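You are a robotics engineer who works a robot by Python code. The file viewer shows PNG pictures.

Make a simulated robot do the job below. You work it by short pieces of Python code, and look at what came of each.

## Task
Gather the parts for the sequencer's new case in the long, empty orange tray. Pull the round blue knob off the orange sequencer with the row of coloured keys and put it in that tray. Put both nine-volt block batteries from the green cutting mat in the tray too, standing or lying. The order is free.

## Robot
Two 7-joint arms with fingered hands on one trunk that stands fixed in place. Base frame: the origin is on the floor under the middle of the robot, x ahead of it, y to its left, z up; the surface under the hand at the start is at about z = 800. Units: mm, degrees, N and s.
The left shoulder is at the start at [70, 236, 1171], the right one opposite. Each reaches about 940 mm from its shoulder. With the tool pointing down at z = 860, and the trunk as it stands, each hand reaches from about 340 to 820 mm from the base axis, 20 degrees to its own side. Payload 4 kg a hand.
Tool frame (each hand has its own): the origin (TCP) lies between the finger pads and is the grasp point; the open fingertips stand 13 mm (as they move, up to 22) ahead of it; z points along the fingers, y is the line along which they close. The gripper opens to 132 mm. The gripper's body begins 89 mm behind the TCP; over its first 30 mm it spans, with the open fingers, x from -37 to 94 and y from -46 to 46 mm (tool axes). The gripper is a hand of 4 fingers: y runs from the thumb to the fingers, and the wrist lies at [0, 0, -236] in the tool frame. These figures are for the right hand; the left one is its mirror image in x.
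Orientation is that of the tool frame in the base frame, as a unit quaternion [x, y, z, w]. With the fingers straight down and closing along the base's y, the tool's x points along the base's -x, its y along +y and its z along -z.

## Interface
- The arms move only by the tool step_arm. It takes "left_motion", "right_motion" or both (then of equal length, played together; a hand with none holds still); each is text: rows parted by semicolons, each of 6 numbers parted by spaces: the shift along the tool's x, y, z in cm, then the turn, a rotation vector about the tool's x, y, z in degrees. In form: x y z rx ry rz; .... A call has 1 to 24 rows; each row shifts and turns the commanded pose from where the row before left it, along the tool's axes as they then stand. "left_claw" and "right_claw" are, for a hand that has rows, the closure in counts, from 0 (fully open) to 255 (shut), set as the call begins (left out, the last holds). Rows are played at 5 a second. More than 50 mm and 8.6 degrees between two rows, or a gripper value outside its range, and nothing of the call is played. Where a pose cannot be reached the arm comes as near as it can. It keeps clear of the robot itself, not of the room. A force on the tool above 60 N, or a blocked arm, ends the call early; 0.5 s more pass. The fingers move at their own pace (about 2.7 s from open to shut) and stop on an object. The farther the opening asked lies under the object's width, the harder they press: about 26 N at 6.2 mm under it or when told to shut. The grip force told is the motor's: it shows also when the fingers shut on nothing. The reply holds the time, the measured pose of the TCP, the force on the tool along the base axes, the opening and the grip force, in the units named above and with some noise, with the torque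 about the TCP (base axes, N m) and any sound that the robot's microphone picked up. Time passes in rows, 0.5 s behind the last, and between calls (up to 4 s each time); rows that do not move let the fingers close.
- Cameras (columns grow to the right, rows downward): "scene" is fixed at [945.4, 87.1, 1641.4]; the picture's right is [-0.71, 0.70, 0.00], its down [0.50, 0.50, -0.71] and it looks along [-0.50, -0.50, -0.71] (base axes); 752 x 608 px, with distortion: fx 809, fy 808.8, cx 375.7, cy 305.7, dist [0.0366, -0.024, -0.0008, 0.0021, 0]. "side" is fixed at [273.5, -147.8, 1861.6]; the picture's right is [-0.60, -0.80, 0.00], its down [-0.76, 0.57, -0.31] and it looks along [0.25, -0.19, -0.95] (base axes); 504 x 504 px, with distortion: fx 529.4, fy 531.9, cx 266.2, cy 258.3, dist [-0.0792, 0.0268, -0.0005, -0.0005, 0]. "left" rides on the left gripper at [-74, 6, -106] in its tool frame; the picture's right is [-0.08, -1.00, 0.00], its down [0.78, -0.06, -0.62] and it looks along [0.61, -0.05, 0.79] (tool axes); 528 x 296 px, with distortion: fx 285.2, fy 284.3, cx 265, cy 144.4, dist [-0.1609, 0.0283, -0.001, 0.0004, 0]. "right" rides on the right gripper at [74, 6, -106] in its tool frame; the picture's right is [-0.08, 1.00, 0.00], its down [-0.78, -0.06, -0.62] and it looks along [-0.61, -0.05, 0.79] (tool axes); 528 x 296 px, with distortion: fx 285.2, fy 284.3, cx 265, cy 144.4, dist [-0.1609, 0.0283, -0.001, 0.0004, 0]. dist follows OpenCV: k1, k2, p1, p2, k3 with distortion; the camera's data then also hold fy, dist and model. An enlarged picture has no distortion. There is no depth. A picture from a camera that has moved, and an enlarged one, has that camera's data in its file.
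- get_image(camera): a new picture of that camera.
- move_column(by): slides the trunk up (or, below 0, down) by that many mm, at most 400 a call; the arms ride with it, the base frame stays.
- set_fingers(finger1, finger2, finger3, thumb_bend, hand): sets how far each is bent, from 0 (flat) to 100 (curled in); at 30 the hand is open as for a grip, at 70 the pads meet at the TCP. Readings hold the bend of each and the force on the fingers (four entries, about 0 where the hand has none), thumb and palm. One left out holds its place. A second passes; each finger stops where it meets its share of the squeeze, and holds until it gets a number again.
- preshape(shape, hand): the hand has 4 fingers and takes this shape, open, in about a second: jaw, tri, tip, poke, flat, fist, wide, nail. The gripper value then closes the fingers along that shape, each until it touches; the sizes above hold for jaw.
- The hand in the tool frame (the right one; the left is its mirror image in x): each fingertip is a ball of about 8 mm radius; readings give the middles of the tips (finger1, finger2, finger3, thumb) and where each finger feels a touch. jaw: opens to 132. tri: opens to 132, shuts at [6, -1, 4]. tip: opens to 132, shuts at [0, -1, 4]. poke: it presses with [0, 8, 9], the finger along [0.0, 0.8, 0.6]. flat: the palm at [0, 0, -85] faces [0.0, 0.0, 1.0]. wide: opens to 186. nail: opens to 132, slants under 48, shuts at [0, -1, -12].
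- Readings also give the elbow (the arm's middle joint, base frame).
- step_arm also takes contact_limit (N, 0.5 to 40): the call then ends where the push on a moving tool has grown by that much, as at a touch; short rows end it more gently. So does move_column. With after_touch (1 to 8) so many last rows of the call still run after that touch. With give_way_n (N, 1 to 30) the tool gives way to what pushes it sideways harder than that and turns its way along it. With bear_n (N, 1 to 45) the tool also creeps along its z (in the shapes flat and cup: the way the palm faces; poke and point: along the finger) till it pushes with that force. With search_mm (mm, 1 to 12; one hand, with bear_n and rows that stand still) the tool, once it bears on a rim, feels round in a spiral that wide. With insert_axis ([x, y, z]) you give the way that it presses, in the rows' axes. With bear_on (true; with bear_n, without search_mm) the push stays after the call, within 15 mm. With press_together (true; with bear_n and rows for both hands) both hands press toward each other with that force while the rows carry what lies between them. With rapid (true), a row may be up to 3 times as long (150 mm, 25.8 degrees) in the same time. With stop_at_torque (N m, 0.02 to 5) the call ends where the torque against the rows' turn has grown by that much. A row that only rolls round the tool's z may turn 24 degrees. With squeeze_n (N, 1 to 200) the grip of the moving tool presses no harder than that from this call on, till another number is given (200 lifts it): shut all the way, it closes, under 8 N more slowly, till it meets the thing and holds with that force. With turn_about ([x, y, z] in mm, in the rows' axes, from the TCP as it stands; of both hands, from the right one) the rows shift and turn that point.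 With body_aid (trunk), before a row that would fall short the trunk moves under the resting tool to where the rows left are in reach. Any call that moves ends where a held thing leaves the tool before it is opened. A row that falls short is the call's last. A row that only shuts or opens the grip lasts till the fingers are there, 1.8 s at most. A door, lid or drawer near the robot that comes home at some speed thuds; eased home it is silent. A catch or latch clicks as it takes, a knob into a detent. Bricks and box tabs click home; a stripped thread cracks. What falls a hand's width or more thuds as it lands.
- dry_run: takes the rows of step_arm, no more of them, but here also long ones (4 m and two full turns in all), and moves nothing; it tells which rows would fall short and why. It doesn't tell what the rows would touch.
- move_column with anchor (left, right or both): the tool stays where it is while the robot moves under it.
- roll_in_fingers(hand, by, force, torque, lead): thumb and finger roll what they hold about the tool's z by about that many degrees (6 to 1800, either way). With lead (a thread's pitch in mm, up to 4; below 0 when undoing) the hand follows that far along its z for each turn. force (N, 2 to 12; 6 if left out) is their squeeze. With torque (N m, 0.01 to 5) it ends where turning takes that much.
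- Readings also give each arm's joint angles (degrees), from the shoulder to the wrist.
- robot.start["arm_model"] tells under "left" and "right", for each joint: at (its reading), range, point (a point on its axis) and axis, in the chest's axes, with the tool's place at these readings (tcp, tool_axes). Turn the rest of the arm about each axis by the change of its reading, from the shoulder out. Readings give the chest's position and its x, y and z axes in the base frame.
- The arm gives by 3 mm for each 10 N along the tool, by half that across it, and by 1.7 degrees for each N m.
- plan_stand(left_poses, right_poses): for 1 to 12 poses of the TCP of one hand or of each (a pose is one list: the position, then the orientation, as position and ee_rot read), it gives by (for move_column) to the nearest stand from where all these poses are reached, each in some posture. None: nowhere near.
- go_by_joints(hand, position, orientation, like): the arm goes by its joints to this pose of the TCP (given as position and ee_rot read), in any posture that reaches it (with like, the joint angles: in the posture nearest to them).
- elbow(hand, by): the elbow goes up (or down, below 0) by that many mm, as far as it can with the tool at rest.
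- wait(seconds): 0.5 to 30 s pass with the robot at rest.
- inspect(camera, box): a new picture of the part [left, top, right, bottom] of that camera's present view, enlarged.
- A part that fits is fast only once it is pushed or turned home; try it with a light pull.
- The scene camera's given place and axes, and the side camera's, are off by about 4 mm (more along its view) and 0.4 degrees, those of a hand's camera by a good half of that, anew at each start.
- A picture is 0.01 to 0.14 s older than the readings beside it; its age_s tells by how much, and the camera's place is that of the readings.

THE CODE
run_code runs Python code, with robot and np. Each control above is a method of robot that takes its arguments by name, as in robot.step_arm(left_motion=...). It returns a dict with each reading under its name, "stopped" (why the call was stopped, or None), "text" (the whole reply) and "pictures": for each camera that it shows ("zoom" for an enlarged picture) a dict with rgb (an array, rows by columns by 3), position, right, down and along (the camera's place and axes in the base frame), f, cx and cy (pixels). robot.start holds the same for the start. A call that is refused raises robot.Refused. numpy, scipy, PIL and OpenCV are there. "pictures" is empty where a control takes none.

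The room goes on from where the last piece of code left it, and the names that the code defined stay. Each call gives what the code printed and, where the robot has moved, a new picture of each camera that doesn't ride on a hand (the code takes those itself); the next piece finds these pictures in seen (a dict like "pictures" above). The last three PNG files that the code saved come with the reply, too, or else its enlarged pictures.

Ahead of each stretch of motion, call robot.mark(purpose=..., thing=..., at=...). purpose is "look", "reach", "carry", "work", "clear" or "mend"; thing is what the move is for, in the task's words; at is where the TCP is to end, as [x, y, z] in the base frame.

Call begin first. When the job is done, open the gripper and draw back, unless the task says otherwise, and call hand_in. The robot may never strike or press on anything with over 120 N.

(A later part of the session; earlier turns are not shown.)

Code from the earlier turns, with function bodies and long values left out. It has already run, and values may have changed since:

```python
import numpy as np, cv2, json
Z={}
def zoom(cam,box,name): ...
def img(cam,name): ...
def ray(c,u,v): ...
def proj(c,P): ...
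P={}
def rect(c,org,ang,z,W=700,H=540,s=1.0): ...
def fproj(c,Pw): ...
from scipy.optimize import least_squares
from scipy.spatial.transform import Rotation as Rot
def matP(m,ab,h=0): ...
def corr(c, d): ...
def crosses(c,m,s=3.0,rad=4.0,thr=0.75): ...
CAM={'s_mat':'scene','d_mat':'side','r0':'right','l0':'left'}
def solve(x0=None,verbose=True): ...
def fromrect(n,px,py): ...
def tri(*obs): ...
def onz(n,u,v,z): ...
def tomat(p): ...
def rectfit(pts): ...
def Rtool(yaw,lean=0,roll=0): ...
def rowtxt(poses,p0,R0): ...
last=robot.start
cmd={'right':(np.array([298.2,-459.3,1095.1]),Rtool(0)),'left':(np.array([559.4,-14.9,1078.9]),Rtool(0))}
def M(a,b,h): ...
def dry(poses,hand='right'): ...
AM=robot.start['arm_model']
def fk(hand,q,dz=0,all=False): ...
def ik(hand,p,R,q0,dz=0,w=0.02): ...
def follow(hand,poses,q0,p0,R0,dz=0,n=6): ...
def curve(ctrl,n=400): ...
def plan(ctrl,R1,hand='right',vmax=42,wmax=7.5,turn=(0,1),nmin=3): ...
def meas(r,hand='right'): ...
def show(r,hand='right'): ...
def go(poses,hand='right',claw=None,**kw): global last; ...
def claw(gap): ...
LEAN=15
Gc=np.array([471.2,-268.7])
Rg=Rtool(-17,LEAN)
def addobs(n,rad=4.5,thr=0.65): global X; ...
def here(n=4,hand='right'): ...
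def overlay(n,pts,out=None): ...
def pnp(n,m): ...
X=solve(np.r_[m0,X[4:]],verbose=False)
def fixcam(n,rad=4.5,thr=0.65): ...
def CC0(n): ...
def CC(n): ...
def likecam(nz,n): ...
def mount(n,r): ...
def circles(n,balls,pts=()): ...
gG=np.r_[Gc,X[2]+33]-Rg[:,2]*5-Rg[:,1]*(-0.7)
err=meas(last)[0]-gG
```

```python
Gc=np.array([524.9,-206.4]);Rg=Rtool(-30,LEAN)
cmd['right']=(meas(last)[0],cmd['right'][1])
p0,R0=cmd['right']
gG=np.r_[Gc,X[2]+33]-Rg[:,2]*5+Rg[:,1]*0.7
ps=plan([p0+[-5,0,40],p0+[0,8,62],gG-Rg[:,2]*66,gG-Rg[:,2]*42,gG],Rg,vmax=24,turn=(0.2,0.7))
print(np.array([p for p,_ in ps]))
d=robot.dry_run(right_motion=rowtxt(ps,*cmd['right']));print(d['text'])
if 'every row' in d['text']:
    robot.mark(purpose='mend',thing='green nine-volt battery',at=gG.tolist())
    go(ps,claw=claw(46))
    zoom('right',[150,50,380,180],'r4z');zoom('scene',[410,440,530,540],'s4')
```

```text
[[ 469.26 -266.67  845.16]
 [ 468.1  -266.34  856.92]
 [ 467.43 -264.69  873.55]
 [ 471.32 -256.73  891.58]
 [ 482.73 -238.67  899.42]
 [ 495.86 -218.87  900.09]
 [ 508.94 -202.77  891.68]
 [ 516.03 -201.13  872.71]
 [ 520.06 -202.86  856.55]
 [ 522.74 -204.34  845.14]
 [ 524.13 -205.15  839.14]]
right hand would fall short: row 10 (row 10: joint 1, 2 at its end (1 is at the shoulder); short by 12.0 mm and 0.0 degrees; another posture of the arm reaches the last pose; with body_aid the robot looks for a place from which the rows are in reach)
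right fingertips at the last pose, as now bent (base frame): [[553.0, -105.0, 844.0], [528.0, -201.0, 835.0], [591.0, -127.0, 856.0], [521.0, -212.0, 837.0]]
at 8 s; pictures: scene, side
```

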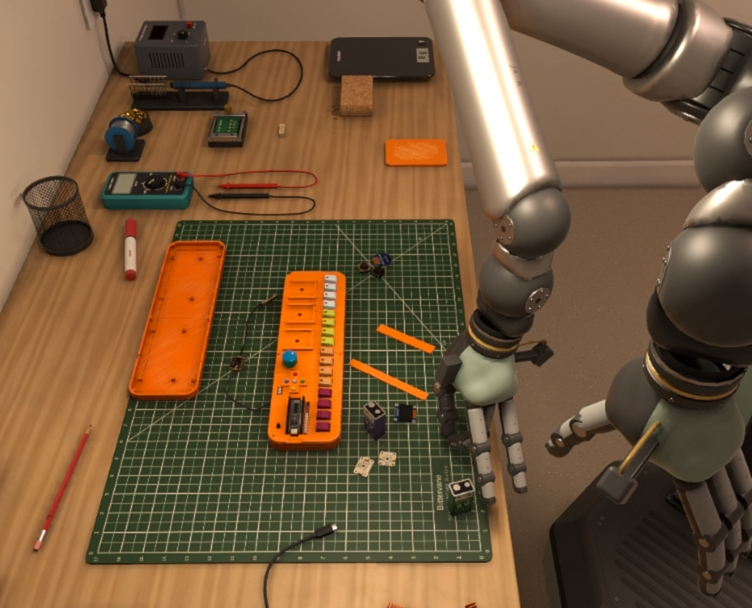

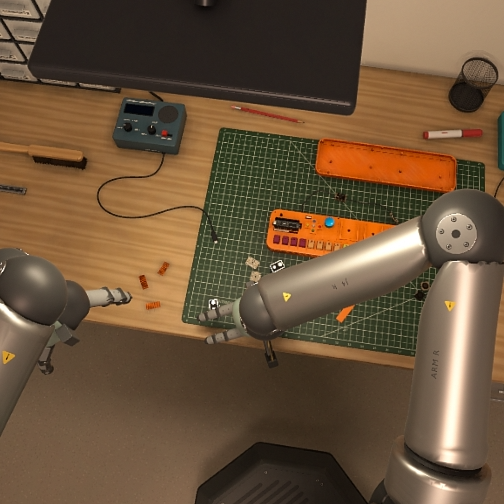

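```python
q0=np.array(last['right_joint angles'])
def margin(p,R,dz=0,qs=q0):
    rg=np.array(AM['right']['range'])
    def f(q):
        pp,RR=fk('right',q,dz);mg=np.minimum(q-rg[:,0],rg[:,1]-q)
        return np.r_[pp-p,3*np.degrees(Rot.from_matrix(RR@R.T).as_rotvec()),0.05*np.maximum(0,25-mg)**1.3,0.003*(q-qs)]
    s=least_squares(f,qs);q=s.x
    return q.round(0),round(float(np.minimum(q-rg[:,0],rg[:,1]-q).min()),1),round(float(np.linalg.norm(s.fun[:6])),1),fk('right',q,dz,True)[2][3].round(0)
for dz in (0,-40,-80):
    print('dz',dz)
    for lean in (5,15,25):print(lean,margin(gG,Rtool(-30,lean),dz))
    print('tray',margin(M(455,395,40),Rtool(-45,15),dz));print('tray2',margin(M(293,395,17),Rtool(-45,15),dz))
for roll in (-8,8):print(roll,Rtool(-30,15,roll)[:,2],margin(gG,Rtool(-30,15,roll)))
```

```text
dz 0
5 (array([-63., 149.,  48., 108., -58.,   9., 103.]), -2.1, 0.3, array([ 357., -395., 1291.]))
15 (array([-64., 150.,  49., 115., -62.,  -4., 110.]), -3.5, 0.3, array([ 362., -387., 1290.]))
25 (array([-65., 154.,  50., 120., -67., -16., 119.]), -7.1, 0.4, array([ 372., -366., 1287.]))
tray (array([-51., 124.,  -6.,  64., -28.,  30.,  62.]), 15.3, 0.1, array([ 239., -525., 1268.]))
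tray2 (array([-66., 138.,   9.,  60., -30.,  29.,  76.]), 0.1, 0.3, array([ 320., -467., 1248.]))
dz -40
5 (array([-60., 148.,  51., 109., -62.,  12., 102.]), -0.8, 0.2, array([ 345., -401., 1269.]))
15 (array([-60., 149.,  52., 116., -65.,   0., 110.]), -2.2, 0.3, array([ 348., -393., 1272.]))
25 (array([-60., 153.,  52., 122., -69., -11., 119.]), -5.7, 0.4, array([ 358., -373., 1272.]))
tray (array([-45., 123.,  -4.,  64., -37.,  30.,  56.]), 21.5, 0.0, array([ 226., -528., 1243.]))
tray2 (array([-61., 136.,  11.,  61., -37.,  30.,  71.]), 5.0, 0.2, array([ 309., -472., 1228.]))
dz -80
5 (array([-56., 147.,  53., 110., -66.,  16., 102.]), -0.1, 0.2, array([ 333., -404., 1248.]))
15 (array([-55., 148.,  54., 117., -68.,   5., 109.]), -1.3, 0.3, array([ 334., -397., 1252.]))
25 (array([-55., 152.,  54., 123., -71.,  -6., 118.]), -4.6, 0.3, array([ 343., -379., 1255.]))
tray (array([-40., 122.,   2.,  62., -48.,  30.,  48.]), 25.3, 0.0, array([ 214., -531., 1210.]))
tray2 (array([-57., 135.,  15.,  61., -45.,  30.,  65.]), 8.9, 0.2, array([ 299., -474., 1203.]))
-8 [ 0.29 -0.01 -0.96] (array([-61., 145.,  45., 119., -52.,  -9., 106.]), 2.4, 0.2, array([ 340., -419., 1295.]))
8 [ 0.15 -0.25 -0.96] (array([-66., 157.,  51., 109., -68.,   1., 112.]), -10.4, 0.4, array([ 379., -347., 1289.]))
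at 8 s; pictures: none, as the robot has not moved
```

```python
for lean in (15,20,25):print('green wide',lean,margin(gG,Rtool(60,lean)))
for lean in (15,20,25):print('purple wide',lean,margin(np.array([515,-355,839.]),Rtool(-10,lean)),' thin',margin(np.array([515,-355,839.]),Rtool(80,lean)))
for lean in (15,22,30):
    for yaw in (-45,-20,0):
        print(lean,yaw,[ (a,)+margin(M(a,390,h),Rtool(yaw,lean))[1:3] for a,h in ((290,40),(310,17),(371,40),(371,17),(455,40),(455,17))])
```

```text
green wide 15 (array([-58., 139.,  38., 113., -39.,  10.,   7.]), 7.7, 0.1, array([ 317., -448., 1297.]))
green wide 20 (array([-56., 137.,  34., 115., -32.,   8.,   6.]), 10.1, 0.1, array([ 304., -463., 1297.]))
green wide 25 (array([-54., 134.,  30., 116., -25.,   7.,   4.]), 11.6, 0.1, array([ 292., -475., 1295.]))
purple wide 15 (array([-49., 129.,  27., 117., -48.,  -4.,  66.]), 17.2, 0.0, array([ 262., -498., 1300.]))  thin (array([-49., 129.,  22., 103., -39.,  25., -33.]), 17.1, 0.0, array([ 260., -501., 1297.]))
purple wide 20 (array([-48., 127.,  25., 121., -46., -11.,  66.]), 18.5, 0.0, array([ 253., -504., 1299.]))  thin (array([-48., 127.,  18., 102., -33.,  29., -34.]), 18.4, 0.0, array([ 251., -508., 1295.]))
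purple wide 25 (array([-47., 126.,  23., 124., -43., -19.,  66.]), 19.4, 0.0, array([ 247., -509., 1297.]))  thin (array([-47., 126.,  14., 101., -27.,  32., -34.]), 19.3, 0.0, array([ 244., -513., 1292.]))
15 -45 [(290, 3.7, 0.2), (310, 2.3, 0.2), (371, 10.4, 0.1), (371, 6.9, 0.2), (455, 16.8, 0.1), (455, 12.5, 0.1)]
15 -20 [(290, 5.7, 0.2), (310, 4.0, 0.2), (371, 12.2, 0.1), (371, 8.4, 0.1), (455, 17.9, 0.0), (455, 13.4, 0.1)]
15 0 [(290, 5.1, 0.2), (310, 3.0, 0.2), (371, 10.8, 0.1), (371, 6.7, 0.2), (455, 15.1, 0.1), (455, 10.3, 0.2)]
22 -45 [(290, 7.3, 0.1), (310, 6.0, 0.2), (371, 15.5, 0.1), (371, 11.6, 0.1), (455, 24.4, 0.0), (455, 19.7, 0.0)]
22 -20 [(290, 10.8, 0.1), (310, 9.0, 0.1), (371, 18.9, 0.0), (371, 14.5, 0.1), (455, 28.0, 0.0), (455, 22.5, 0.0)]
22 0 [(290, 10.1, 0.1), (310, 7.8, 0.1), (371, 17.0, 0.0), (371, 12.3, 0.1), (455, 23.7, 0.0), (455, 18.0, 0.1)]
30 -45 [(290, 10.2, 0.1), (310, 8.8, 0.1), (371, 19.8, 0.0), (371, 15.4, 0.0), (455, 33.1, 0.0), (455, 27.7, 0.0)]
30 -20 [(290, 15.6, 0.0), (310, 13.5, 0.1), (371, 26.1, 0.0), (371, 20.8, 0.0), (455, 31.7, 0.0), (455, 31.5, 0.0)]
30 0 [(290, 14.9, 0.1), (310, 12.1, 0.1), (371, 24.1, 0.0), (371, 18.3, 0.0), (455, 32.3, 0.0), (455, 26.7, 0.0)]
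at 8 s; pictures: none, as the robot has not moved
```

```python
Rg=Rtool(60,22)
p0,R0=cmd['right']
gG=np.r_[Gc,X[2]+33]-Rg[:,2]*5+Rg[:,1]*0.7
ps=plan([p0+[-5,0,40],p0+[0,3,66],gG-Rg[:,2]*74,gG-Rg[:,2]*42,gG],Rg,vmax=26,wmax=8.2,turn=(0.1,0.78))
print(len(ps));
for p,R in ps:print(p,[(p+R@np.array(t)).round(0) for t in ([23,101,-11],[-23,101,-11])])
d=robot.dry_run(right_motion=rowtxt(ps,*cmd['right']));print(d['text'])
if 'every row' in d['text']:
    robot.mark(purpose='mend',thing='green nine-volt battery',at=gG.tolist())
    go(ps,claw=claw(52))
    zoom('right',[150,50,380,180],'r4z');zoom('scene',[410,440,530,540],'s4')
```

```text
19
[ 469.66 -266.7   841.75] [array([ 475., -163.,  846.]), array([ 518., -176.,  858.])]
[ 469.13 -266.68  846.35] [array([ 474., -163.,  851.]), array([ 517., -176.,  863.])]
[ 468.48 -266.62  852.74] [array([ 468., -163.,  858.]), array([ 511., -173.,  870.])]
[ 467.82 -266.47  860.8 ] [array([ 459., -163.,  866.]), array([ 503., -170.,  878.])]
[ 467.42 -266.11  870.37] [array([ 448., -164.,  876.]), array([ 492., -167.,  889.])]
[ 467.83 -265.21  881.17] [array([ 437., -166.,  887.]), array([ 481., -164.,  900.])]
[ 470.56 -262.81  892.43] [array([ 427., -168.,  898.]), array([ 470., -160.,  912.])]
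[ 477.84 -257.15  900.83] [array([ 422., -170.,  906.]), array([ 463., -156.,  921.])]
[ 487.61 -249.26  904.36] [array([ 420., -170.,  909.]), array([ 459., -151.,  924.])]
[ 497.64 -240.7   903.49] [array([ 420., -172.,  908.]), array([ 456., -148.,  924.])]
[ 506.2  -232.62  897.94] [array([ 420., -174.,  902.]), array([ 453., -146.,  918.])]
[ 511.61 -226.42  888.41] [array([ 420., -178.,  892.]), array([ 448., -146.,  908.])]
[ 514.89 -221.8   877.96] [array([ 419., -182.,  880.]), array([ 444., -148.,  897.])]
[ 517.29 -218.01  868.07] [array([ 418., -185.,  870.]), array([ 441., -149.,  887.])]
[ 519.21 -214.82  859.25] [array([ 419., -186.,  861.]), array([ 440., -149.,  878.])]
[ 520.76 -212.17  851.77] [array([ 421., -184.,  853.]), array([ 442., -147.,  871.])]
[ 521.97 -210.08  845.81] [array([ 422., -182.,  847.]), array([ 443., -145.,  865.])]
[ 522.84 -208.57  841.52] [array([ 423., -180.,  843.]), array([ 444., -143.,  860.])]
[ 523.36 -207.67  838.95] [array([ 423., -179.,  841.]), array([ 444., -142.,  858.])]
every row is in reach
right fingertips at the last pose, as now bent (base frame): [[423.0, -179.0, 841.0], [520.0, -203.0, 835.0], [445.0, -142.0, 858.0], [531.0, -211.0, 837.0]]
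t 12.2 stopped None pos [ 523.9 -207.4  838.9] err [ 0.54  0.27 -0.05] roterr [-0.01, 0.46, -0.22]
right_position: [523.9, -207.4, 838.9]
right_ee_rot: [-0.489, 0.852, 0.097, 0.162]
right_wrist_force: [0.0, -0.4, -0.2]
right_wrist_torque: [0.01, 0.01, 0.02]
right_finger_gap: 51.7
right_gripper_force: 0.0
right_shape: tip
right_bend: [1.0, 54.0, 1.0, 54.0]
right_finger forces: [0.0, 0.1, 0.0, 0.0, 0.1, 0.0]
right_fingertips: [[23.1, 102.7, -12.4], [-0.1, 33.7, 5.1], [-23.0, 103.3, -11.6], [0.1, -35.9, 4.0]]
right_joint angles: [-56.0, 133.7, 34.3, 115.9, -32.1, 7.6, 4.3]
right_elbow: [295.6, -478.0, 1288.4]
right joints allow a turn about the tool's z of: [170.0, -180.0]
at 12 s; pictures: scene, side, r4z.png, s4.png
```

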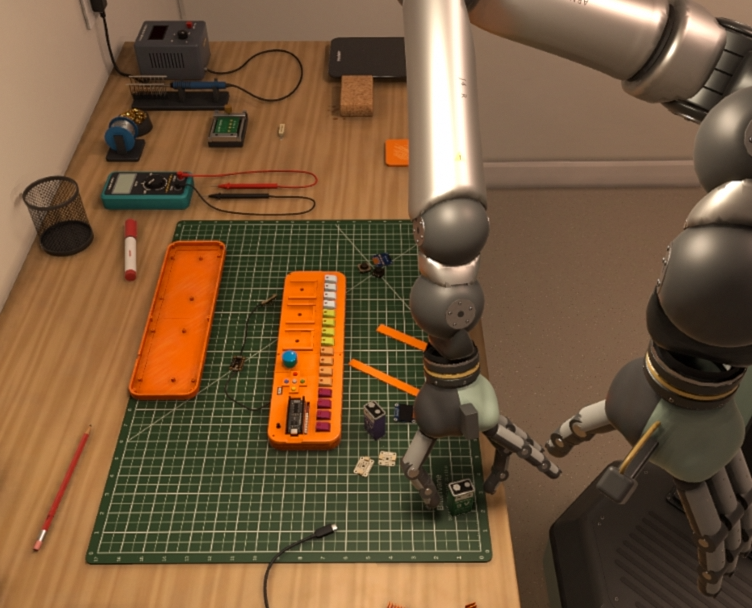

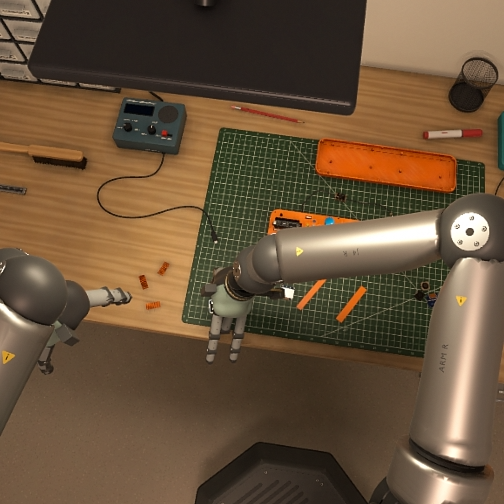

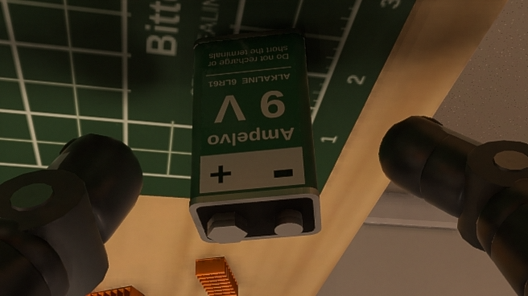

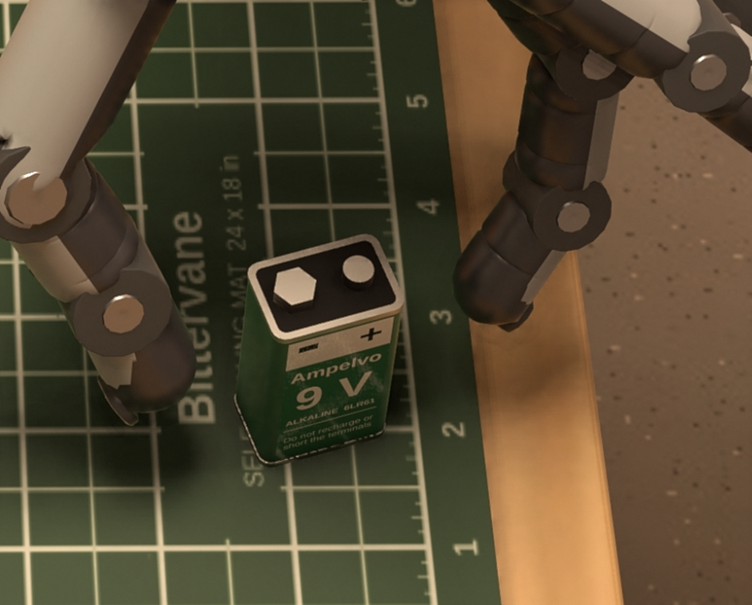

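```python
go([cmd['right']],claw=255,squeeze_n=12)
zoom('right',[150,50,380,180],'r5z');zoom('scene',[410,440,530,540],'s5')
```

```text
t 13.9 stopped None pos [ 524.2 -207.6  838.6] err [ 0.84  0.07 -0.35] roterr [-0.01, 0.46, -0.22]
right_position: [524.2, -207.6, 838.6]
right_ee_rot: [-0.489, 0.852, 0.097, 0.162]
right_wrist_force: [-0.4, 0.8, 0.5]
right_mean force: [0.17, -0.06, -0.03]
right_wrist_torque: [-0.01, 0.01, 0.0]
right_finger_gap: 21.4
right_gripper_force: 12.4
right_shape: tip
right_bend: [6.0, 64.0, 6.0, 64.0]
right_finger forces: [0.2, 8.5, 0.0, 0.0, 8.6, 0.0]
right_fingertips: [[22.7, 98.1, -9.4], [0.4, 19.4, 4.9], [-23.9, 98.0, -7.2], [0.0, -20.1, 3.0]]
right_touch: [-, [0.0, 13.7, 5.4], -, [0.8, -13.0, 4.1]]
right_joint angles: [-56.0, 133.7, 34.3, 115.9, -32.1, 7.6, 4.2]
right_elbow: [295.6, -478.0, 1288.4]
right joints allow a turn about the tool's z of: [170.0, -180.0]
at 14 s; pictures: scene, side, r5z.png, s5.png
```

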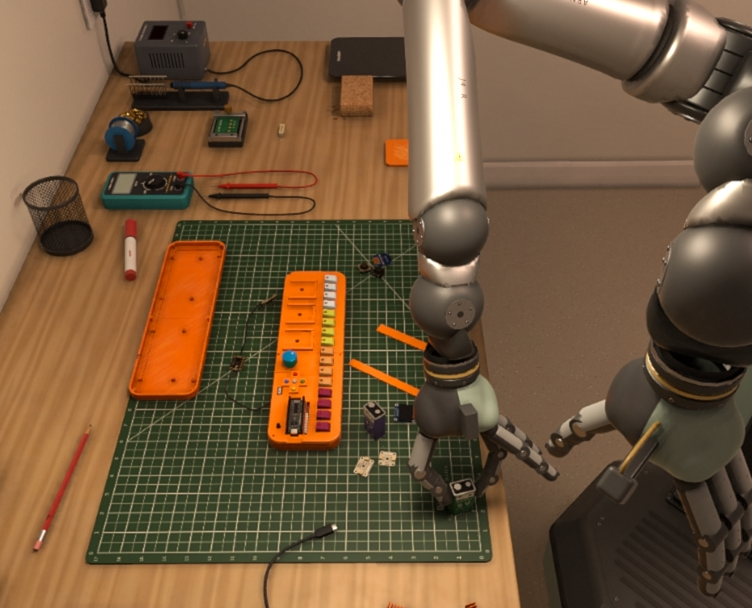

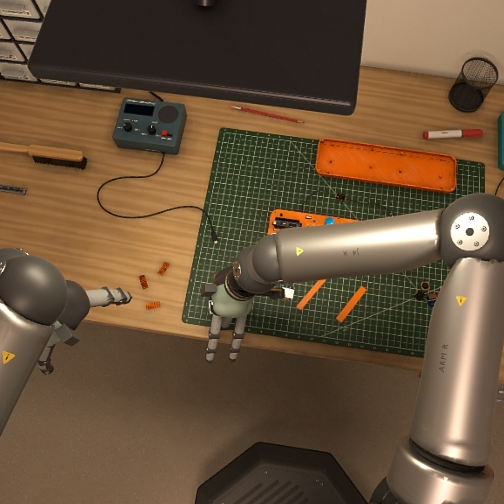

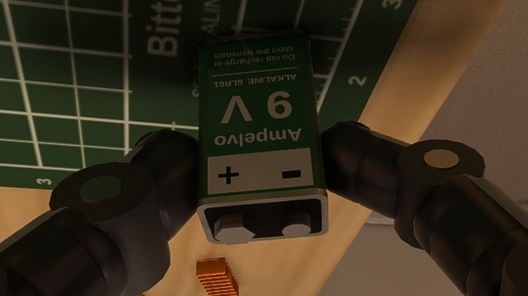

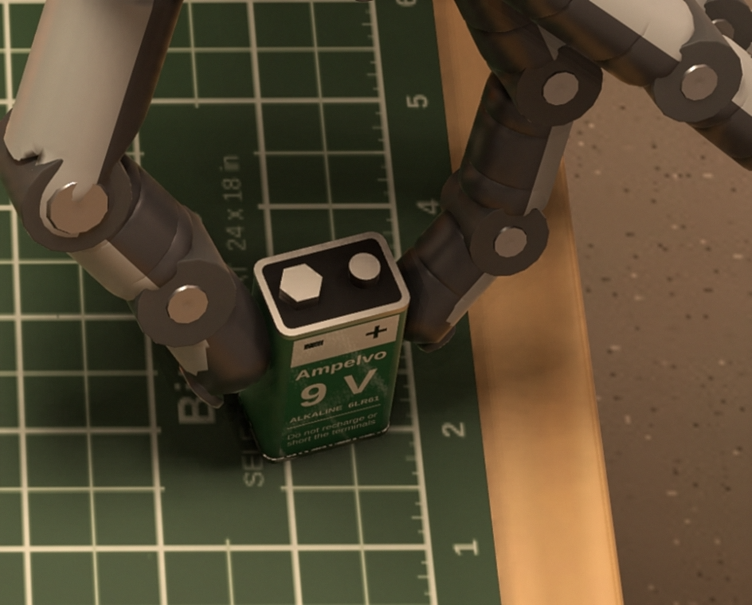

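```python
p0,R0=cmd['right']
offG=R0.T@(np.r_[Gc,X[2]]-p0)   # battery foot in tool frame
Rp=Rtool(-20,22)
footG=M(462,398,2.5)
tG=footG-Rp@offG
ps=plan([p0+[0,0,45],p0+[0,-15,100],(p0+tG)/2+[0,0,105],tG+[0,15,85],tG+[0,0,45],tG+[0,0,8]],Rp,vmax=44,turn=(0.1,0.85))
print(len(ps),tG);print(np.array([p for p,_ in ps]))
d=robot.dry_run(right_motion=rowtxt(ps,*cmd['right'])) if len(ps)<=24 else {'text':'long'};print(d['text'])
if 'every row' in d['text']:
    robot.mark(purpose='carry',thing='green nine-volt battery',at=tG.tolist())
    go(ps)
    img('right','r6');zoom('scene',[130,215,260,320],'s6')
```

```text
22 [ 502.46 -761.24  841.45]
[[ 523.36 -207.78  847.63]
 [ 523.35 -208.59  861.59]
 [ 523.28 -211.94  880.42]
 [ 522.99 -222.54  901.8 ]
 [ 522.25 -244.84  919.23]
 [ 521.13 -275.6   929.77]
 [ 519.77 -311.15  935.9 ]
 [ 518.25 -349.98  939.46]
 [ 516.62 -391.16  941.24]
 [ 514.92 -433.89  941.71]
 [ 513.19 -477.38  941.19]
 [ 511.45 -520.85  939.91]
 [ 509.75 -563.53  937.86]
 [ 508.13 -604.65  934.94]
 [ 506.6  -643.44  930.97]
 [ 505.22 -679.13  925.65]
 [ 504.03 -710.85  918.27]
 [ 503.12 -736.98  907.03]
 [ 502.62 -753.67  890.1 ]
 [ 502.48 -759.72  872.04]
 [ 502.46 -761.08  858.12]
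 [ 502.46 -761.24  849.45]]
every row is in reach
right fingertips at the last pose, as now bent (base frame): [[514.0, -660.0, 850.0], [512.0, -744.0, 846.0], [554.0, -675.0, 866.0], [498.0, -780.0, 847.0]]
t 19.4 stopped None pos [ 504.4 -762.4  848.1] err [ 1.94 -1.16 -1.35] roterr [0.31, 0.06, 0.34]
right_position: [504.4, -762.4, 848.1]
right_ee_rot: [0.168, 0.967, -0.03, 0.187]
right_wrist_force: [0.0, -0.1, -0.7]
right_wrist_torque: [0.0, 0.03, 0.01]
right_finger_gap: 21.8
right_gripper_force: 11.6
right_shape: tip
right_bend: [27.0, 64.0, 26.0, 64.0]
right_finger forces: [0.0, 10.7, 0.0, 0.1, 10.7, 0.1]
right_fingertips: [[23.5, 76.5, 4.3], [0.1, 17.8, 5.2], [-23.3, 77.9, 4.2], [0.4, -19.4, 2.7]]
right_touch: [-, [0.1, 12.7, 5.4], -, [-0.8, -11.7, 3.7]]
right_joint angles: [-42.3, 104.3, 16.2, 64.5, -46.6, 17.6, 12.9]
right_elbow: [156.3, -573.5, 1218.8]
right joints allow a turn about the tool's z of: [160.0, -260.0]
at 19 s; pictures: scene, side, r6.png, s6.png
```

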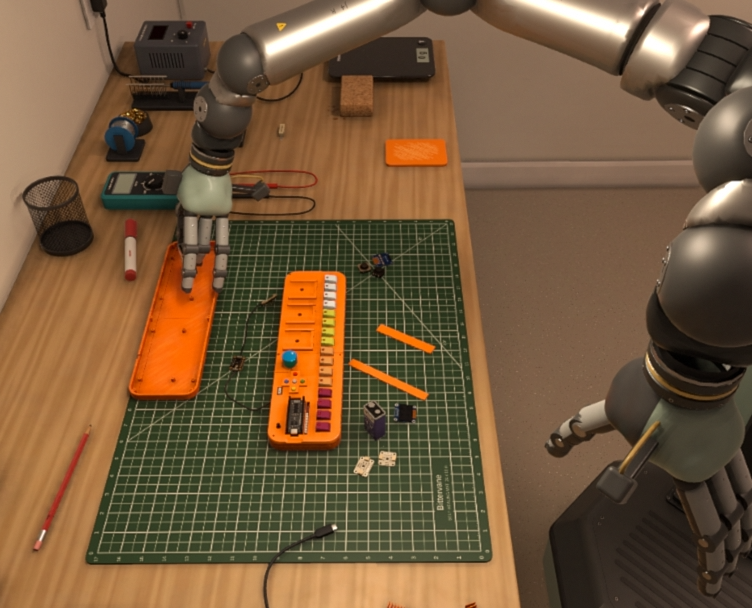

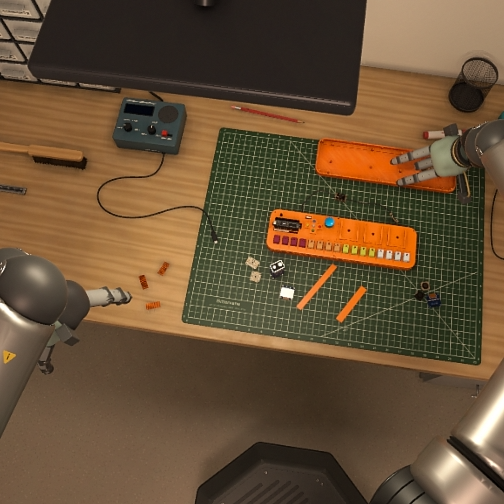

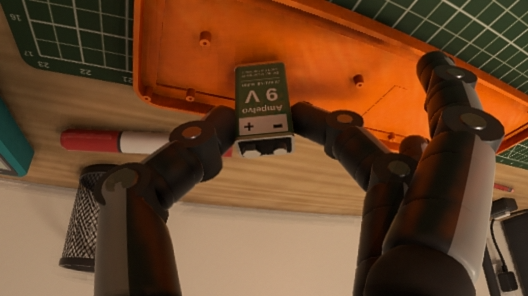

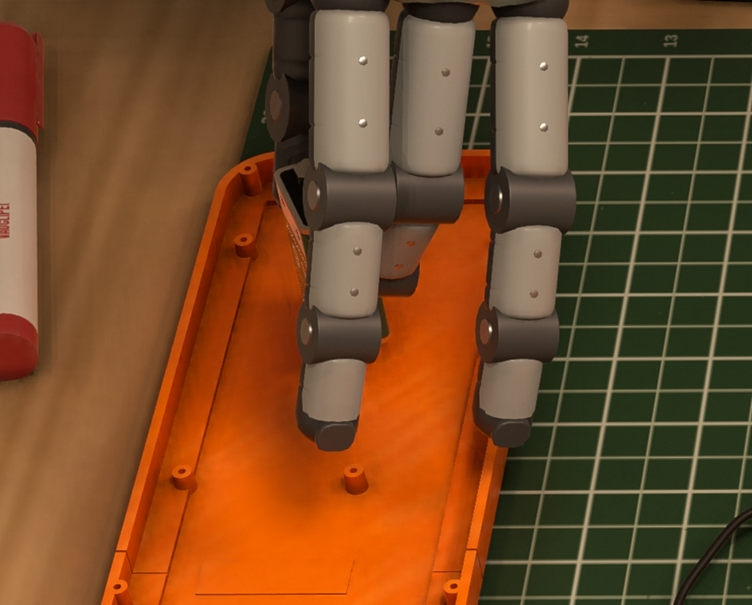

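```python
p0,R0=cmd['right']
ps=[(p0-[0,0,z],R0) for z in (2.5,4.5,6,7.2,8.4,9.6,10.8)]
go(ps,contact_limit=2.5)
zoom('right',[150,30,380,160],'r7z')
```

```text
t 21.4 stopped stopped in row 7 (right hand): the force on the tool changed by as much as was asked; the commanded pose now lies on the row's line, as far along as the tool got pos [ 504.7 -760.8  842.8] err [2.24 0.44 4.15] roterr [0.31, 0.06, 0.34]
right_position: [504.7, -760.8, 842.8]
right_ee_rot: [0.168, 0.967, -0.03, 0.187]
right_wrist_force: [0.0, -0.1, 1.2]
right_wrist_torque: [0.0, -0.03, -0.04]
right_finger_gap: 21.9
right_gripper_force: 12.4
right_shape: tip
right_bend: [27.0, 64.0, 26.0, 64.0]
right_finger forces: [0.1, 11.3, 0.0, 0.0, 11.6, 0.0]
right_fingertips: [[23.5, 76.5, 4.3], [0.1, 17.8, 5.2], [-23.3, 77.9, 4.2], [0.4, -19.4, 2.7]]
right_touch: [-, [0.0, 13.4, 5.4], -, [1.3, -13.6, 3.0]]
right_joint angles: [-43.8, 104.5, 16.4, 64.5, -45.3, 17.7, 13.6]
right_elbow: [155.6, -566.5, 1218.7]
right joints allow a turn about the tool's z of: [160.0, -260.0]
stopped in row 7 (right hand): the force on the tool changed by as much as was asked; the commanded pose now lies on the row's line, as far along as the tool got
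at 21 s; pictures: scene, side, r7z.png
```

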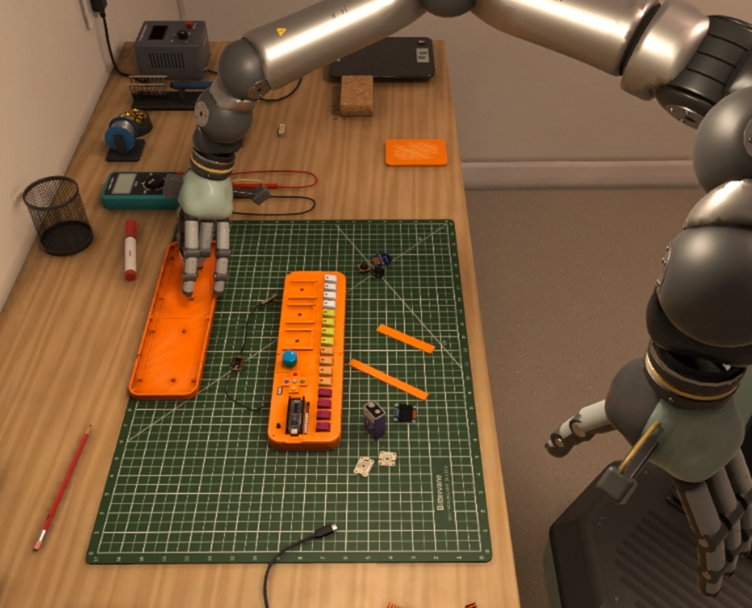

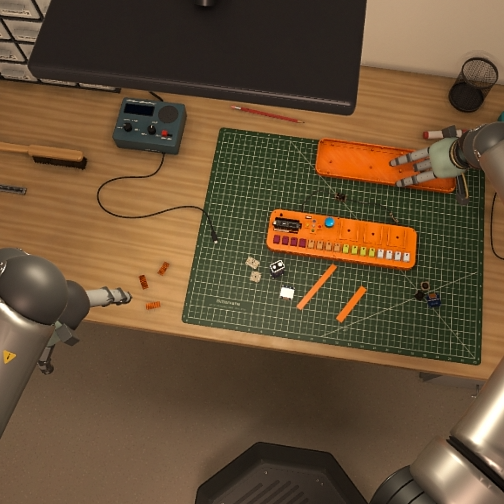

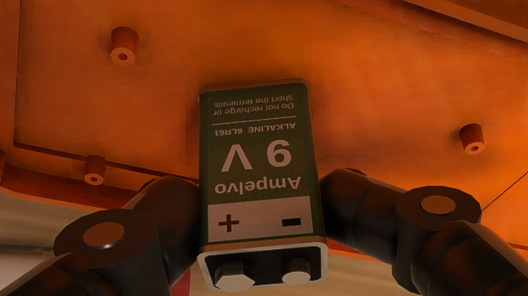

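```python
zoom('scene',[345,380,475,470],'s_bat3');CAM['s_bat3']='scene'
a=Z['s_bat3']['rgb'][140:400,90:250].astype(float);b=Z['s_bat']['rgb'][140:400,90:250].astype(float)
same=np.corrcoef(a.ravel(),b.ravel())[0,1];print('purple unchanged',same)
p0,R0=meas(last)[0],cmd['right'][1];cmd['right']=(p0,R0)
Pc=np.array([515.5,-355.7]);Rq=Rtool(-9.7,22)
gP=np.r_[Pc,X[2]+33]-Rq[:,2]*5+Rq[:,1]*0.3
preP=gP-Rq[:,2]*45
robot.mark(purpose='clear',thing='green nine-volt battery',at=(p0-R0[:,2]*55).tolist())
go([cmd['right']],claw=claw(50))
zoom('right',[150,30,380,160],'r8z')
```

```text
purple unchanged 0.9994546971162572
t 23.1 stopped None pos [ 504.8 -760.8  842.6] err [ 0.1  0.  -0.2] roterr [0.0, 0.0, 0.0]
right_position: [504.8, -760.8, 842.6]
right_ee_rot: [0.168, 0.967, -0.03, 0.187]
right_wrist_force: [-0.2, 0.0, -0.6]
right_mean force: [0.01, -0.09, 0.27]
right_wrist_torque: [0.0, -0.01, -0.03]
right_finger_gap: 50.1
right_gripper_force: 0.0
right_shape: tip
right_bend: [2.0, 55.0, 2.0, 55.0]
right_finger forces: [0.1, 0.0, 0.0, 0.1, 0.1, 0.0]
right_fingertips: [[23.3, 101.9, -12.2], [0.0, 33.3, 6.0], [-22.8, 99.9, -9.4], [-0.1, -35.4, 4.1]]
right_joint angles: [-43.8, 104.5, 16.4, 64.5, -45.3, 17.7, 13.6]
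right_elbow: [155.6, -566.5, 1218.7]
right joints allow a turn about the tool's z of: [160.0, -260.0]
at 23 s; pictures: scene, side, s_bat3.png, r8z.png
```

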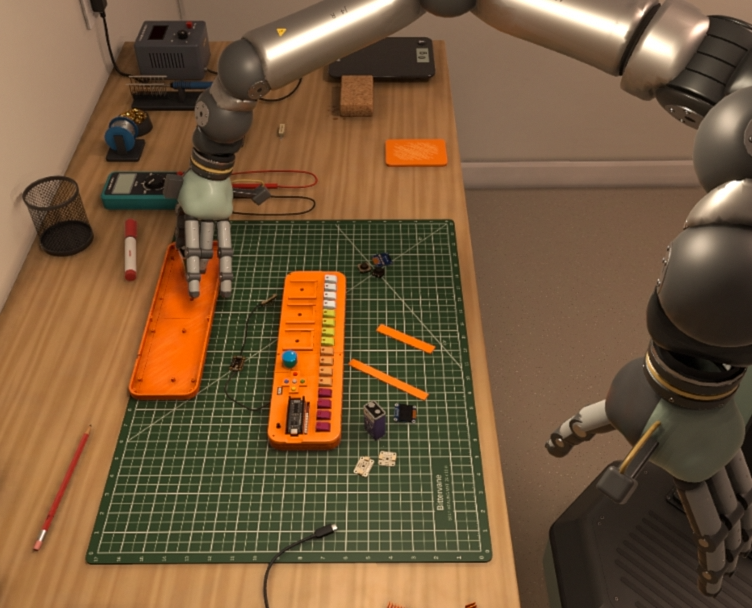

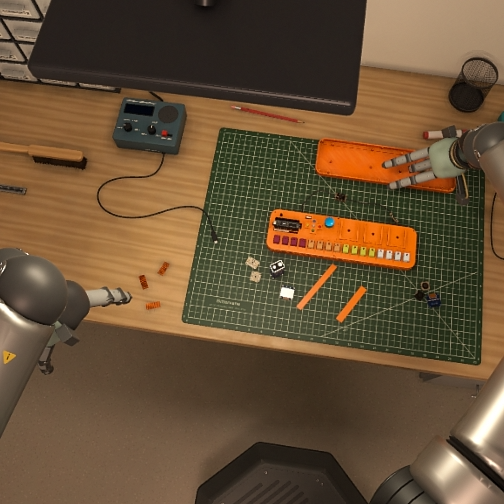

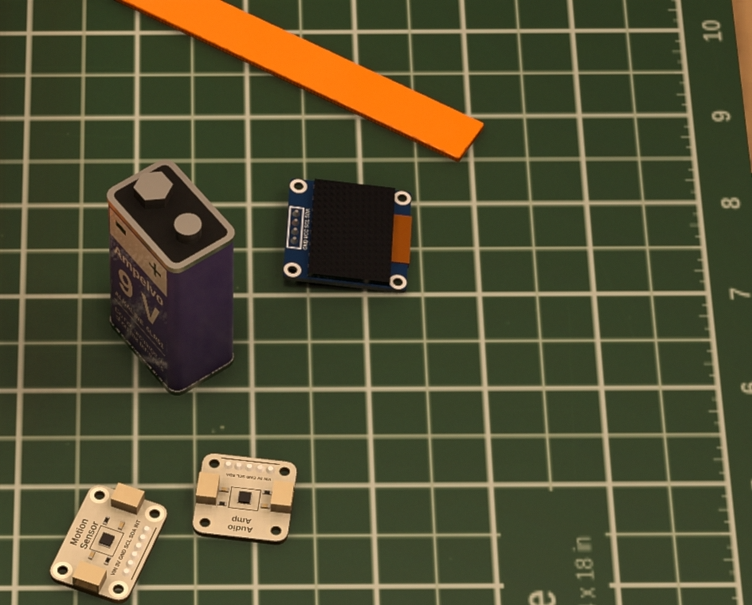

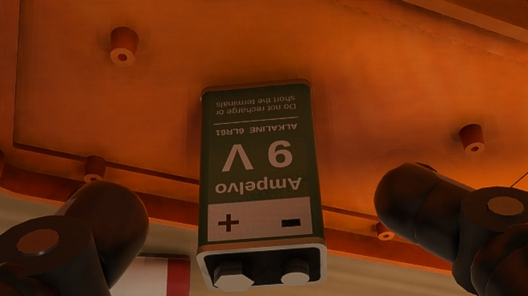

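```python
p0,R0=cmd['right']
ps=plan([p0-R0[:,2]*40,p0-R0[:,2]*85+[0,10,0],(p0+gP)/2+[-25,0,90],gP-Rq[:,2]*90+[0,-10,0],preP],Rq,vmax=44,turn=(0.15,0.85))
print(len(ps));print(np.array([p for p,_ in ps]))
d=robot.dry_run(right_motion=rowtxt(ps,*cmd['right']));print(d['text'])
if 'every row' in d['text']:
    robot.mark(purpose='reach',thing='purple nine-volt battery',at=gP.tolist())
    go(ps)
    img('right','r9');CAM['r9']='right';fixcam('r9');print(mount('r9',last))
    zoom('right',[150,30,380,160],'r9z');likecam('r9z','r9')
    p,R=meas(last)
    circles('r9z',[(p+R@np.array(t),8) for t in last['right_fingertips']],[P['Phex'],P['Pround']])
```

```text
16
[[ 501.34 -759.53  851.67]
 [ 495.55 -756.44  867.03]
 [ 488.01 -748.22  887.56]
 [ 481.73 -727.39  906.92]
 [ 479.55 -694.78  918.02]
 [ 479.65 -656.51  923.61]
 [ 480.47 -615.12  926.29]
 [ 481.29 -572.23  927.24]
 [ 481.77 -529.33  927.14]
 [ 481.96 -487.86  926.1 ]
 [ 482.41 -449.25  923.52]
 [ 483.56 -414.96  918.78]
 [ 485.79 -386.53  911.35]
 [ 489.37 -365.95  900.92]
 [ 493.78 -355.19  889.11]
 [ 497.09 -352.25  880.67]]
every row is in reach
right fingertips at the last pose, as now bent (base frame): [[490.0, -247.0, 879.0], [506.0, -320.0, 873.0], [533.0, -257.0, 895.0], [493.0, -387.0, 874.0]]
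t 26.7 stopped None pos [ 497.5 -352.1  878.3] err [ 0.41  0.15 -2.37] roterr [-0.48, 0.05, -0.44]
right_position: [497.5, -352.1, 878.3]
right_ee_rot: [0.086, 0.978, -0.021, 0.19]
right_wrist_force: [0.2, 0.0, 0.1]
right_wrist_torque: [0.0, -0.05, 0.04]
right_finger_gap: 49.6
right_gripper_force: 0.0
right_shape: tip
right_bend: [2.0, 55.0, 0.0, 55.0]
right_finger forces: [0.1, 0.1, 0.0, 0.1, 0.0, 0.0]
right_fingertips: [[23.3, 101.9, -12.2], [0.0, 33.3, 6.0], [-23.2, 102.8, -12.9], [-0.1, -35.4, 4.1]]
right_joint angles: [-43.0, 120.0, 32.1, 127.9, -57.4, -12.7, 67.9]
right_elbow: [219.9, -527.6, 1289.2]
right joints allow a turn about the tool's z of: [100.0, -240.0]
r9 254 res 0.08 shift [-3.06  0.12  1.06]
(array([  75.58,    5.23, -106.75]), array([[-0.08, -0.78, -0.62],
       [ 1.  , -0.06, -0.05],
       [-0.  , -0.62,  0.79]]))
at 27 s; pictures: scene, side, r9.png, r9z.png, r9z_o.png
```

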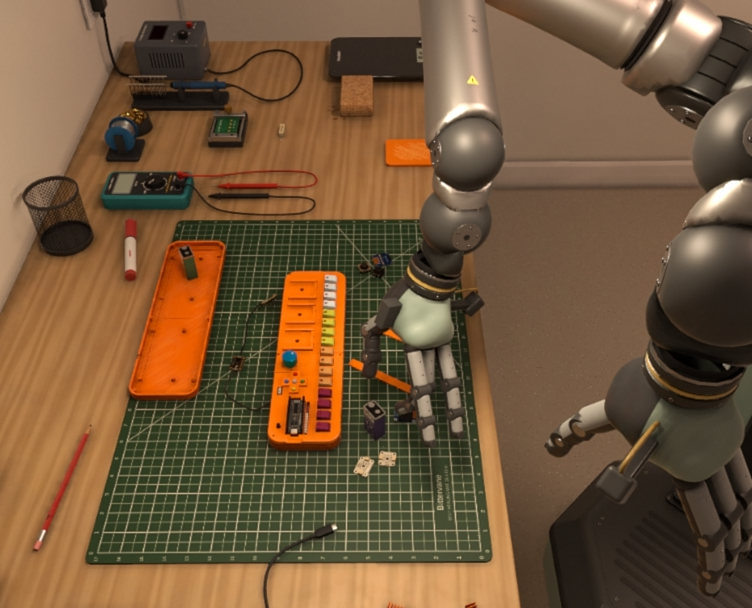

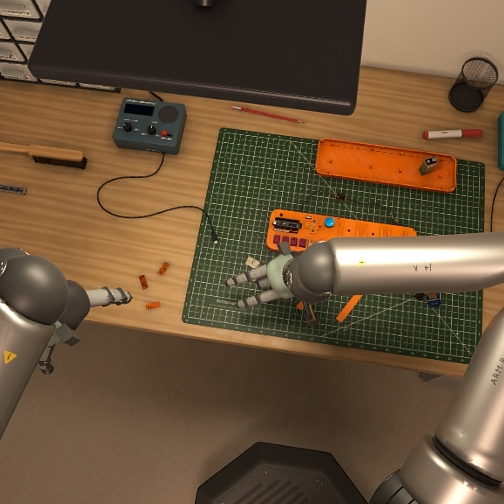

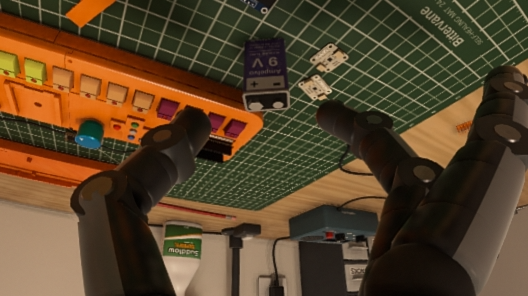

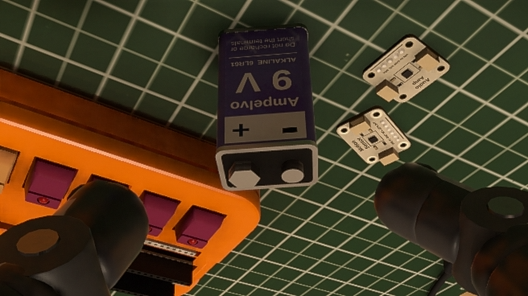

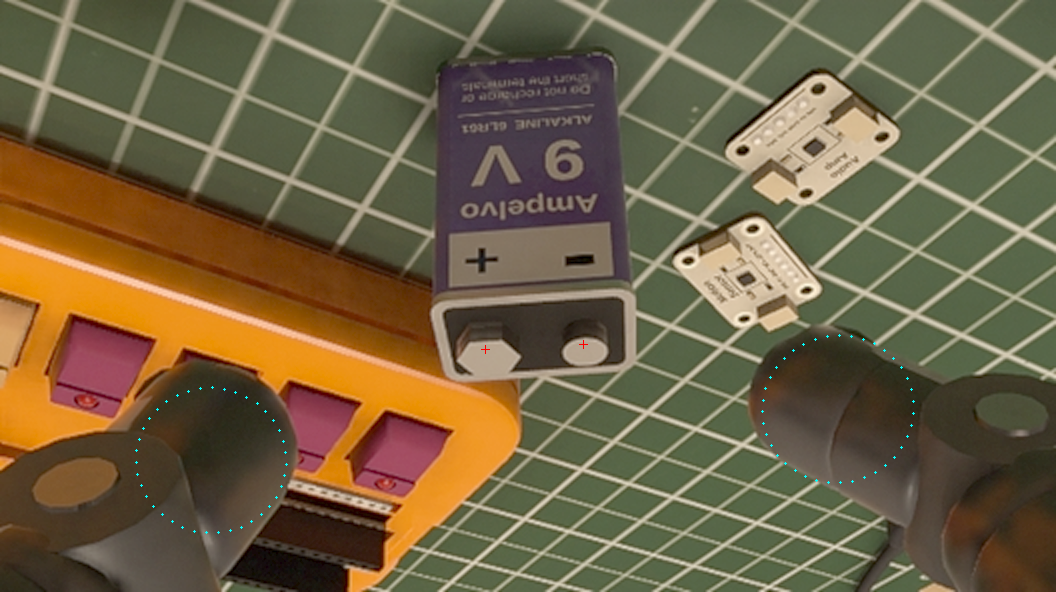

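```python
cmd['right']=(meas(last)[0],cmd['right'][1])
robot.mark(purpose='reach',thing='purple nine-volt battery',at=gP.tolist())
go(plan([gP],Rq,vmax=20))
zoom('right',[150,50,380,180],'r10z')
```

```text
t 28.4 stopped None pos [ 513.6 -356.3  838.6] err [-0.1  -1.21 -0.35] roterr [-0.39, 0.04, -0.31]
right_position: [513.6, -356.3, 838.6]
right_ee_rot: [0.085, 0.978, -0.02, 0.19]
right_wrist_force: [-0.6, 0.4, 0.3]
right_wrist_torque: [0.0, 0.0, 0.02]
right_finger_gap: 49.6
right_gripper_force: 0.2
right_shape: tip
right_bend: [2.0, 55.0, 0.0, 55.0]
right_finger forces: [0.0, 0.0, 0.1, 0.1, 0.1, 0.1]
right_fingertips: [[23.3, 101.9, -12.2], [0.0, 33.3, 6.0], [-23.2, 102.8, -12.9], [-0.1, -35.4, 4.1]]
right_joint angles: [-50.3, 122.2, 31.2, 122.9, -50.9, -15.7, 64.9]
right_elbow: [242.1, -519.0, 1279.4]
right joints allow a turn about the tool's z of: [110.0, -240.0]
at 28 s; pictures: scene, side, r10z.png
```

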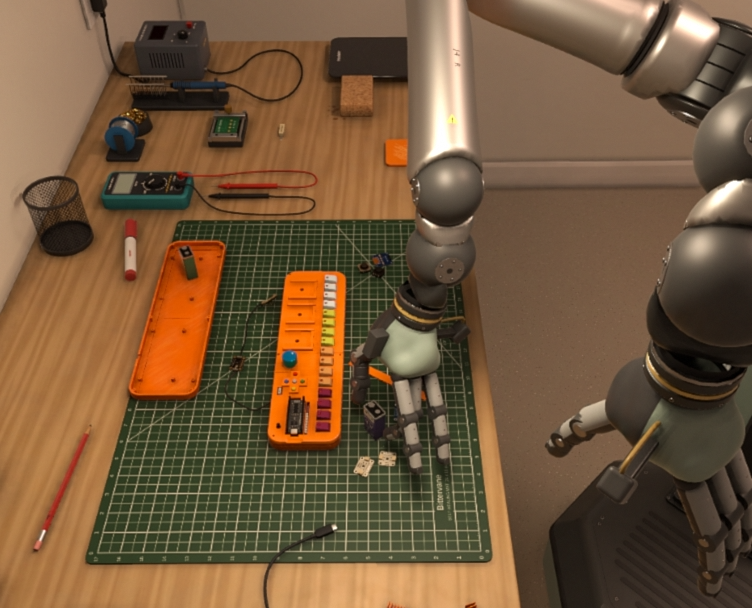

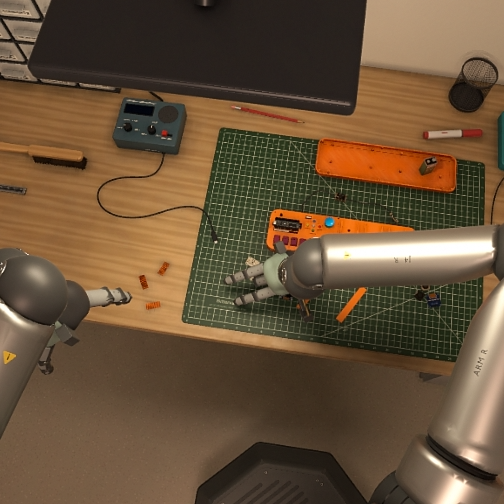

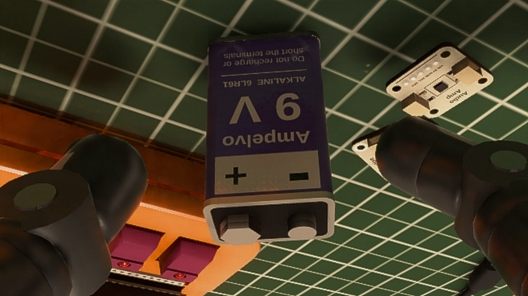

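```python
go([cmd['right']],claw=claw(16),squeeze_n=12)
ff=last['right_finger forces']
if ff[1]>5 and ff[4]>5 and last['right_finger_gap']>18:
    p0,R0=meas(last)[0],cmd['right'][1];cmd['right']=(p0,R0)
    offP=R0.T@(np.r_[Pc,X[2]]-p0)
    Rp=Rtool(-20,22);tP=M(376,394,4)-Rp@offP
    ps=plan([p0+[0,0,45],p0+[0,-10,92],(p0+tP)/2+[0,0,95],tP+[0,10,80],tP+[0,0,45],tP+[0,0,7]],Rp,vmax=40,turn=(0.1,0.85))
    print(len(ps),tP);print(np.array([p for p,_ in ps]))
    d=robot.dry_run(right_motion=rowtxt(ps,*cmd['right']));print(d['text'])
    if 'every row' in d['text']:
        robot.mark(purpose='carry',thing='purple nine-volt battery',at=tP.tolist())
        go(ps)
img('right','r11');zoom('scene',[120,240,250,345],'s11')
```

```text
t 29.9 stopped None pos [ 513.7 -356.3  838.4] err [-0.   -1.21 -0.55] roterr [-0.39, 0.04, -0.31]
right_position: [513.7, -356.3, 838.4]
right_ee_rot: [0.085, 0.978, -0.02, 0.19]
right_wrist_force: [-1.2, -0.4, -0.2]
right_mean force: [0.04, 0.29, 0.13]
right_wrist_torque: [0.01, -0.02, 0.0]
right_finger_gap: 22.1
right_gripper_force: 11.9
right_shape: tip
right_bend: [11.0, 64.0, 10.0, 63.0]
right_finger forces: [0.1, 11.1, 0.0, 0.0, 11.1, 0.0]
right_fingertips: [[23.3, 93.8, -5.5], [-0.5, 18.4, 4.9], [-23.0, 93.5, -5.2], [-0.1, -20.4, 3.3]]
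right_touch: [-, [0.2, 13.1, 5.2], -, [0.1, -12.5, 3.5]]
right_joint angles: [-50.3, 122.3, 31.2, 122.9, -50.9, -15.8, 64.9]
right_elbow: [242.1, -519.0, 1279.4]
right joints allow a turn about the tool's z of: [110.0, -240.0]
17 [ 560.01 -699.1   842.4 ]
[[ 513.7  -356.37  846.87]
 [ 513.73 -356.95  861.44]
 [ 513.92 -359.67  881.61]
 [ 515.01 -370.16  904.74]
 [ 518.12 -394.92  921.15]
 [ 522.61 -427.68  928.77]
 [ 527.73 -463.92  932.02]
 [ 533.17 -501.99  932.78]
 [ 538.71 -540.62  932.02]
 [ 544.15 -578.64  930.07]
 [ 549.29 -614.86  926.57]
 [ 553.91 -648.02  920.76]
 [ 557.61 -676.13  910.54]
 [ 559.56 -693.23  892.11]
 [ 559.96 -698.09  872.42]
 [ 560.01 -699.    857.87]
 [ 560.01 -699.1   849.4 ]]
every row is in reach
right fingertips at the last pose, as now bent (base frame): [[569.0, -603.0, 847.0], [567.0, -683.0, 847.0], [609.0, -617.0, 864.0], [553.0, -718.0, 849.0]]
t 33.9 stopped None pos [ 559.9 -698.3  849.9] err [-0.11  0.8   0.5 ] roterr [-0.55, 0.09, -0.05]
right_position: [559.9, -698.3, 849.9]
right_ee_rot: [0.17, 0.967, -0.038, 0.188]
right_wrist_force: [-0.4, 0.5, -0.6]
right_wrist_torque: [0.01, 0.06, -0.04]
right_finger_gap: 21.9
right_gripper_force: 12.4
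right_shape: tip
right_bend: [26.0, 64.0, 23.0, 63.0]
right_finger forces: [0.1, 11.0, 0.0, 0.0, 11.1, 0.0]
right_fingertips: [[22.6, 78.1, 4.0], [-0.5, 18.4, 4.9], [-23.0, 81.3, 2.9], [-0.1, -20.4, 3.3]]
right_touch: [-, [0.2, 13.4, 5.2], -, [0.2, -13.1, 3.0]]
right_joint angles: [-49.9, 111.0, 22.3, 70.6, -44.7, 13.3, 24.8]
right_elbow: [191.0, -555.1, 1234.0]
right joints allow a turn about the tool's z of: [150.0, -250.0]
at 34 s; pictures: scene, side, r11.png, s11.png
```

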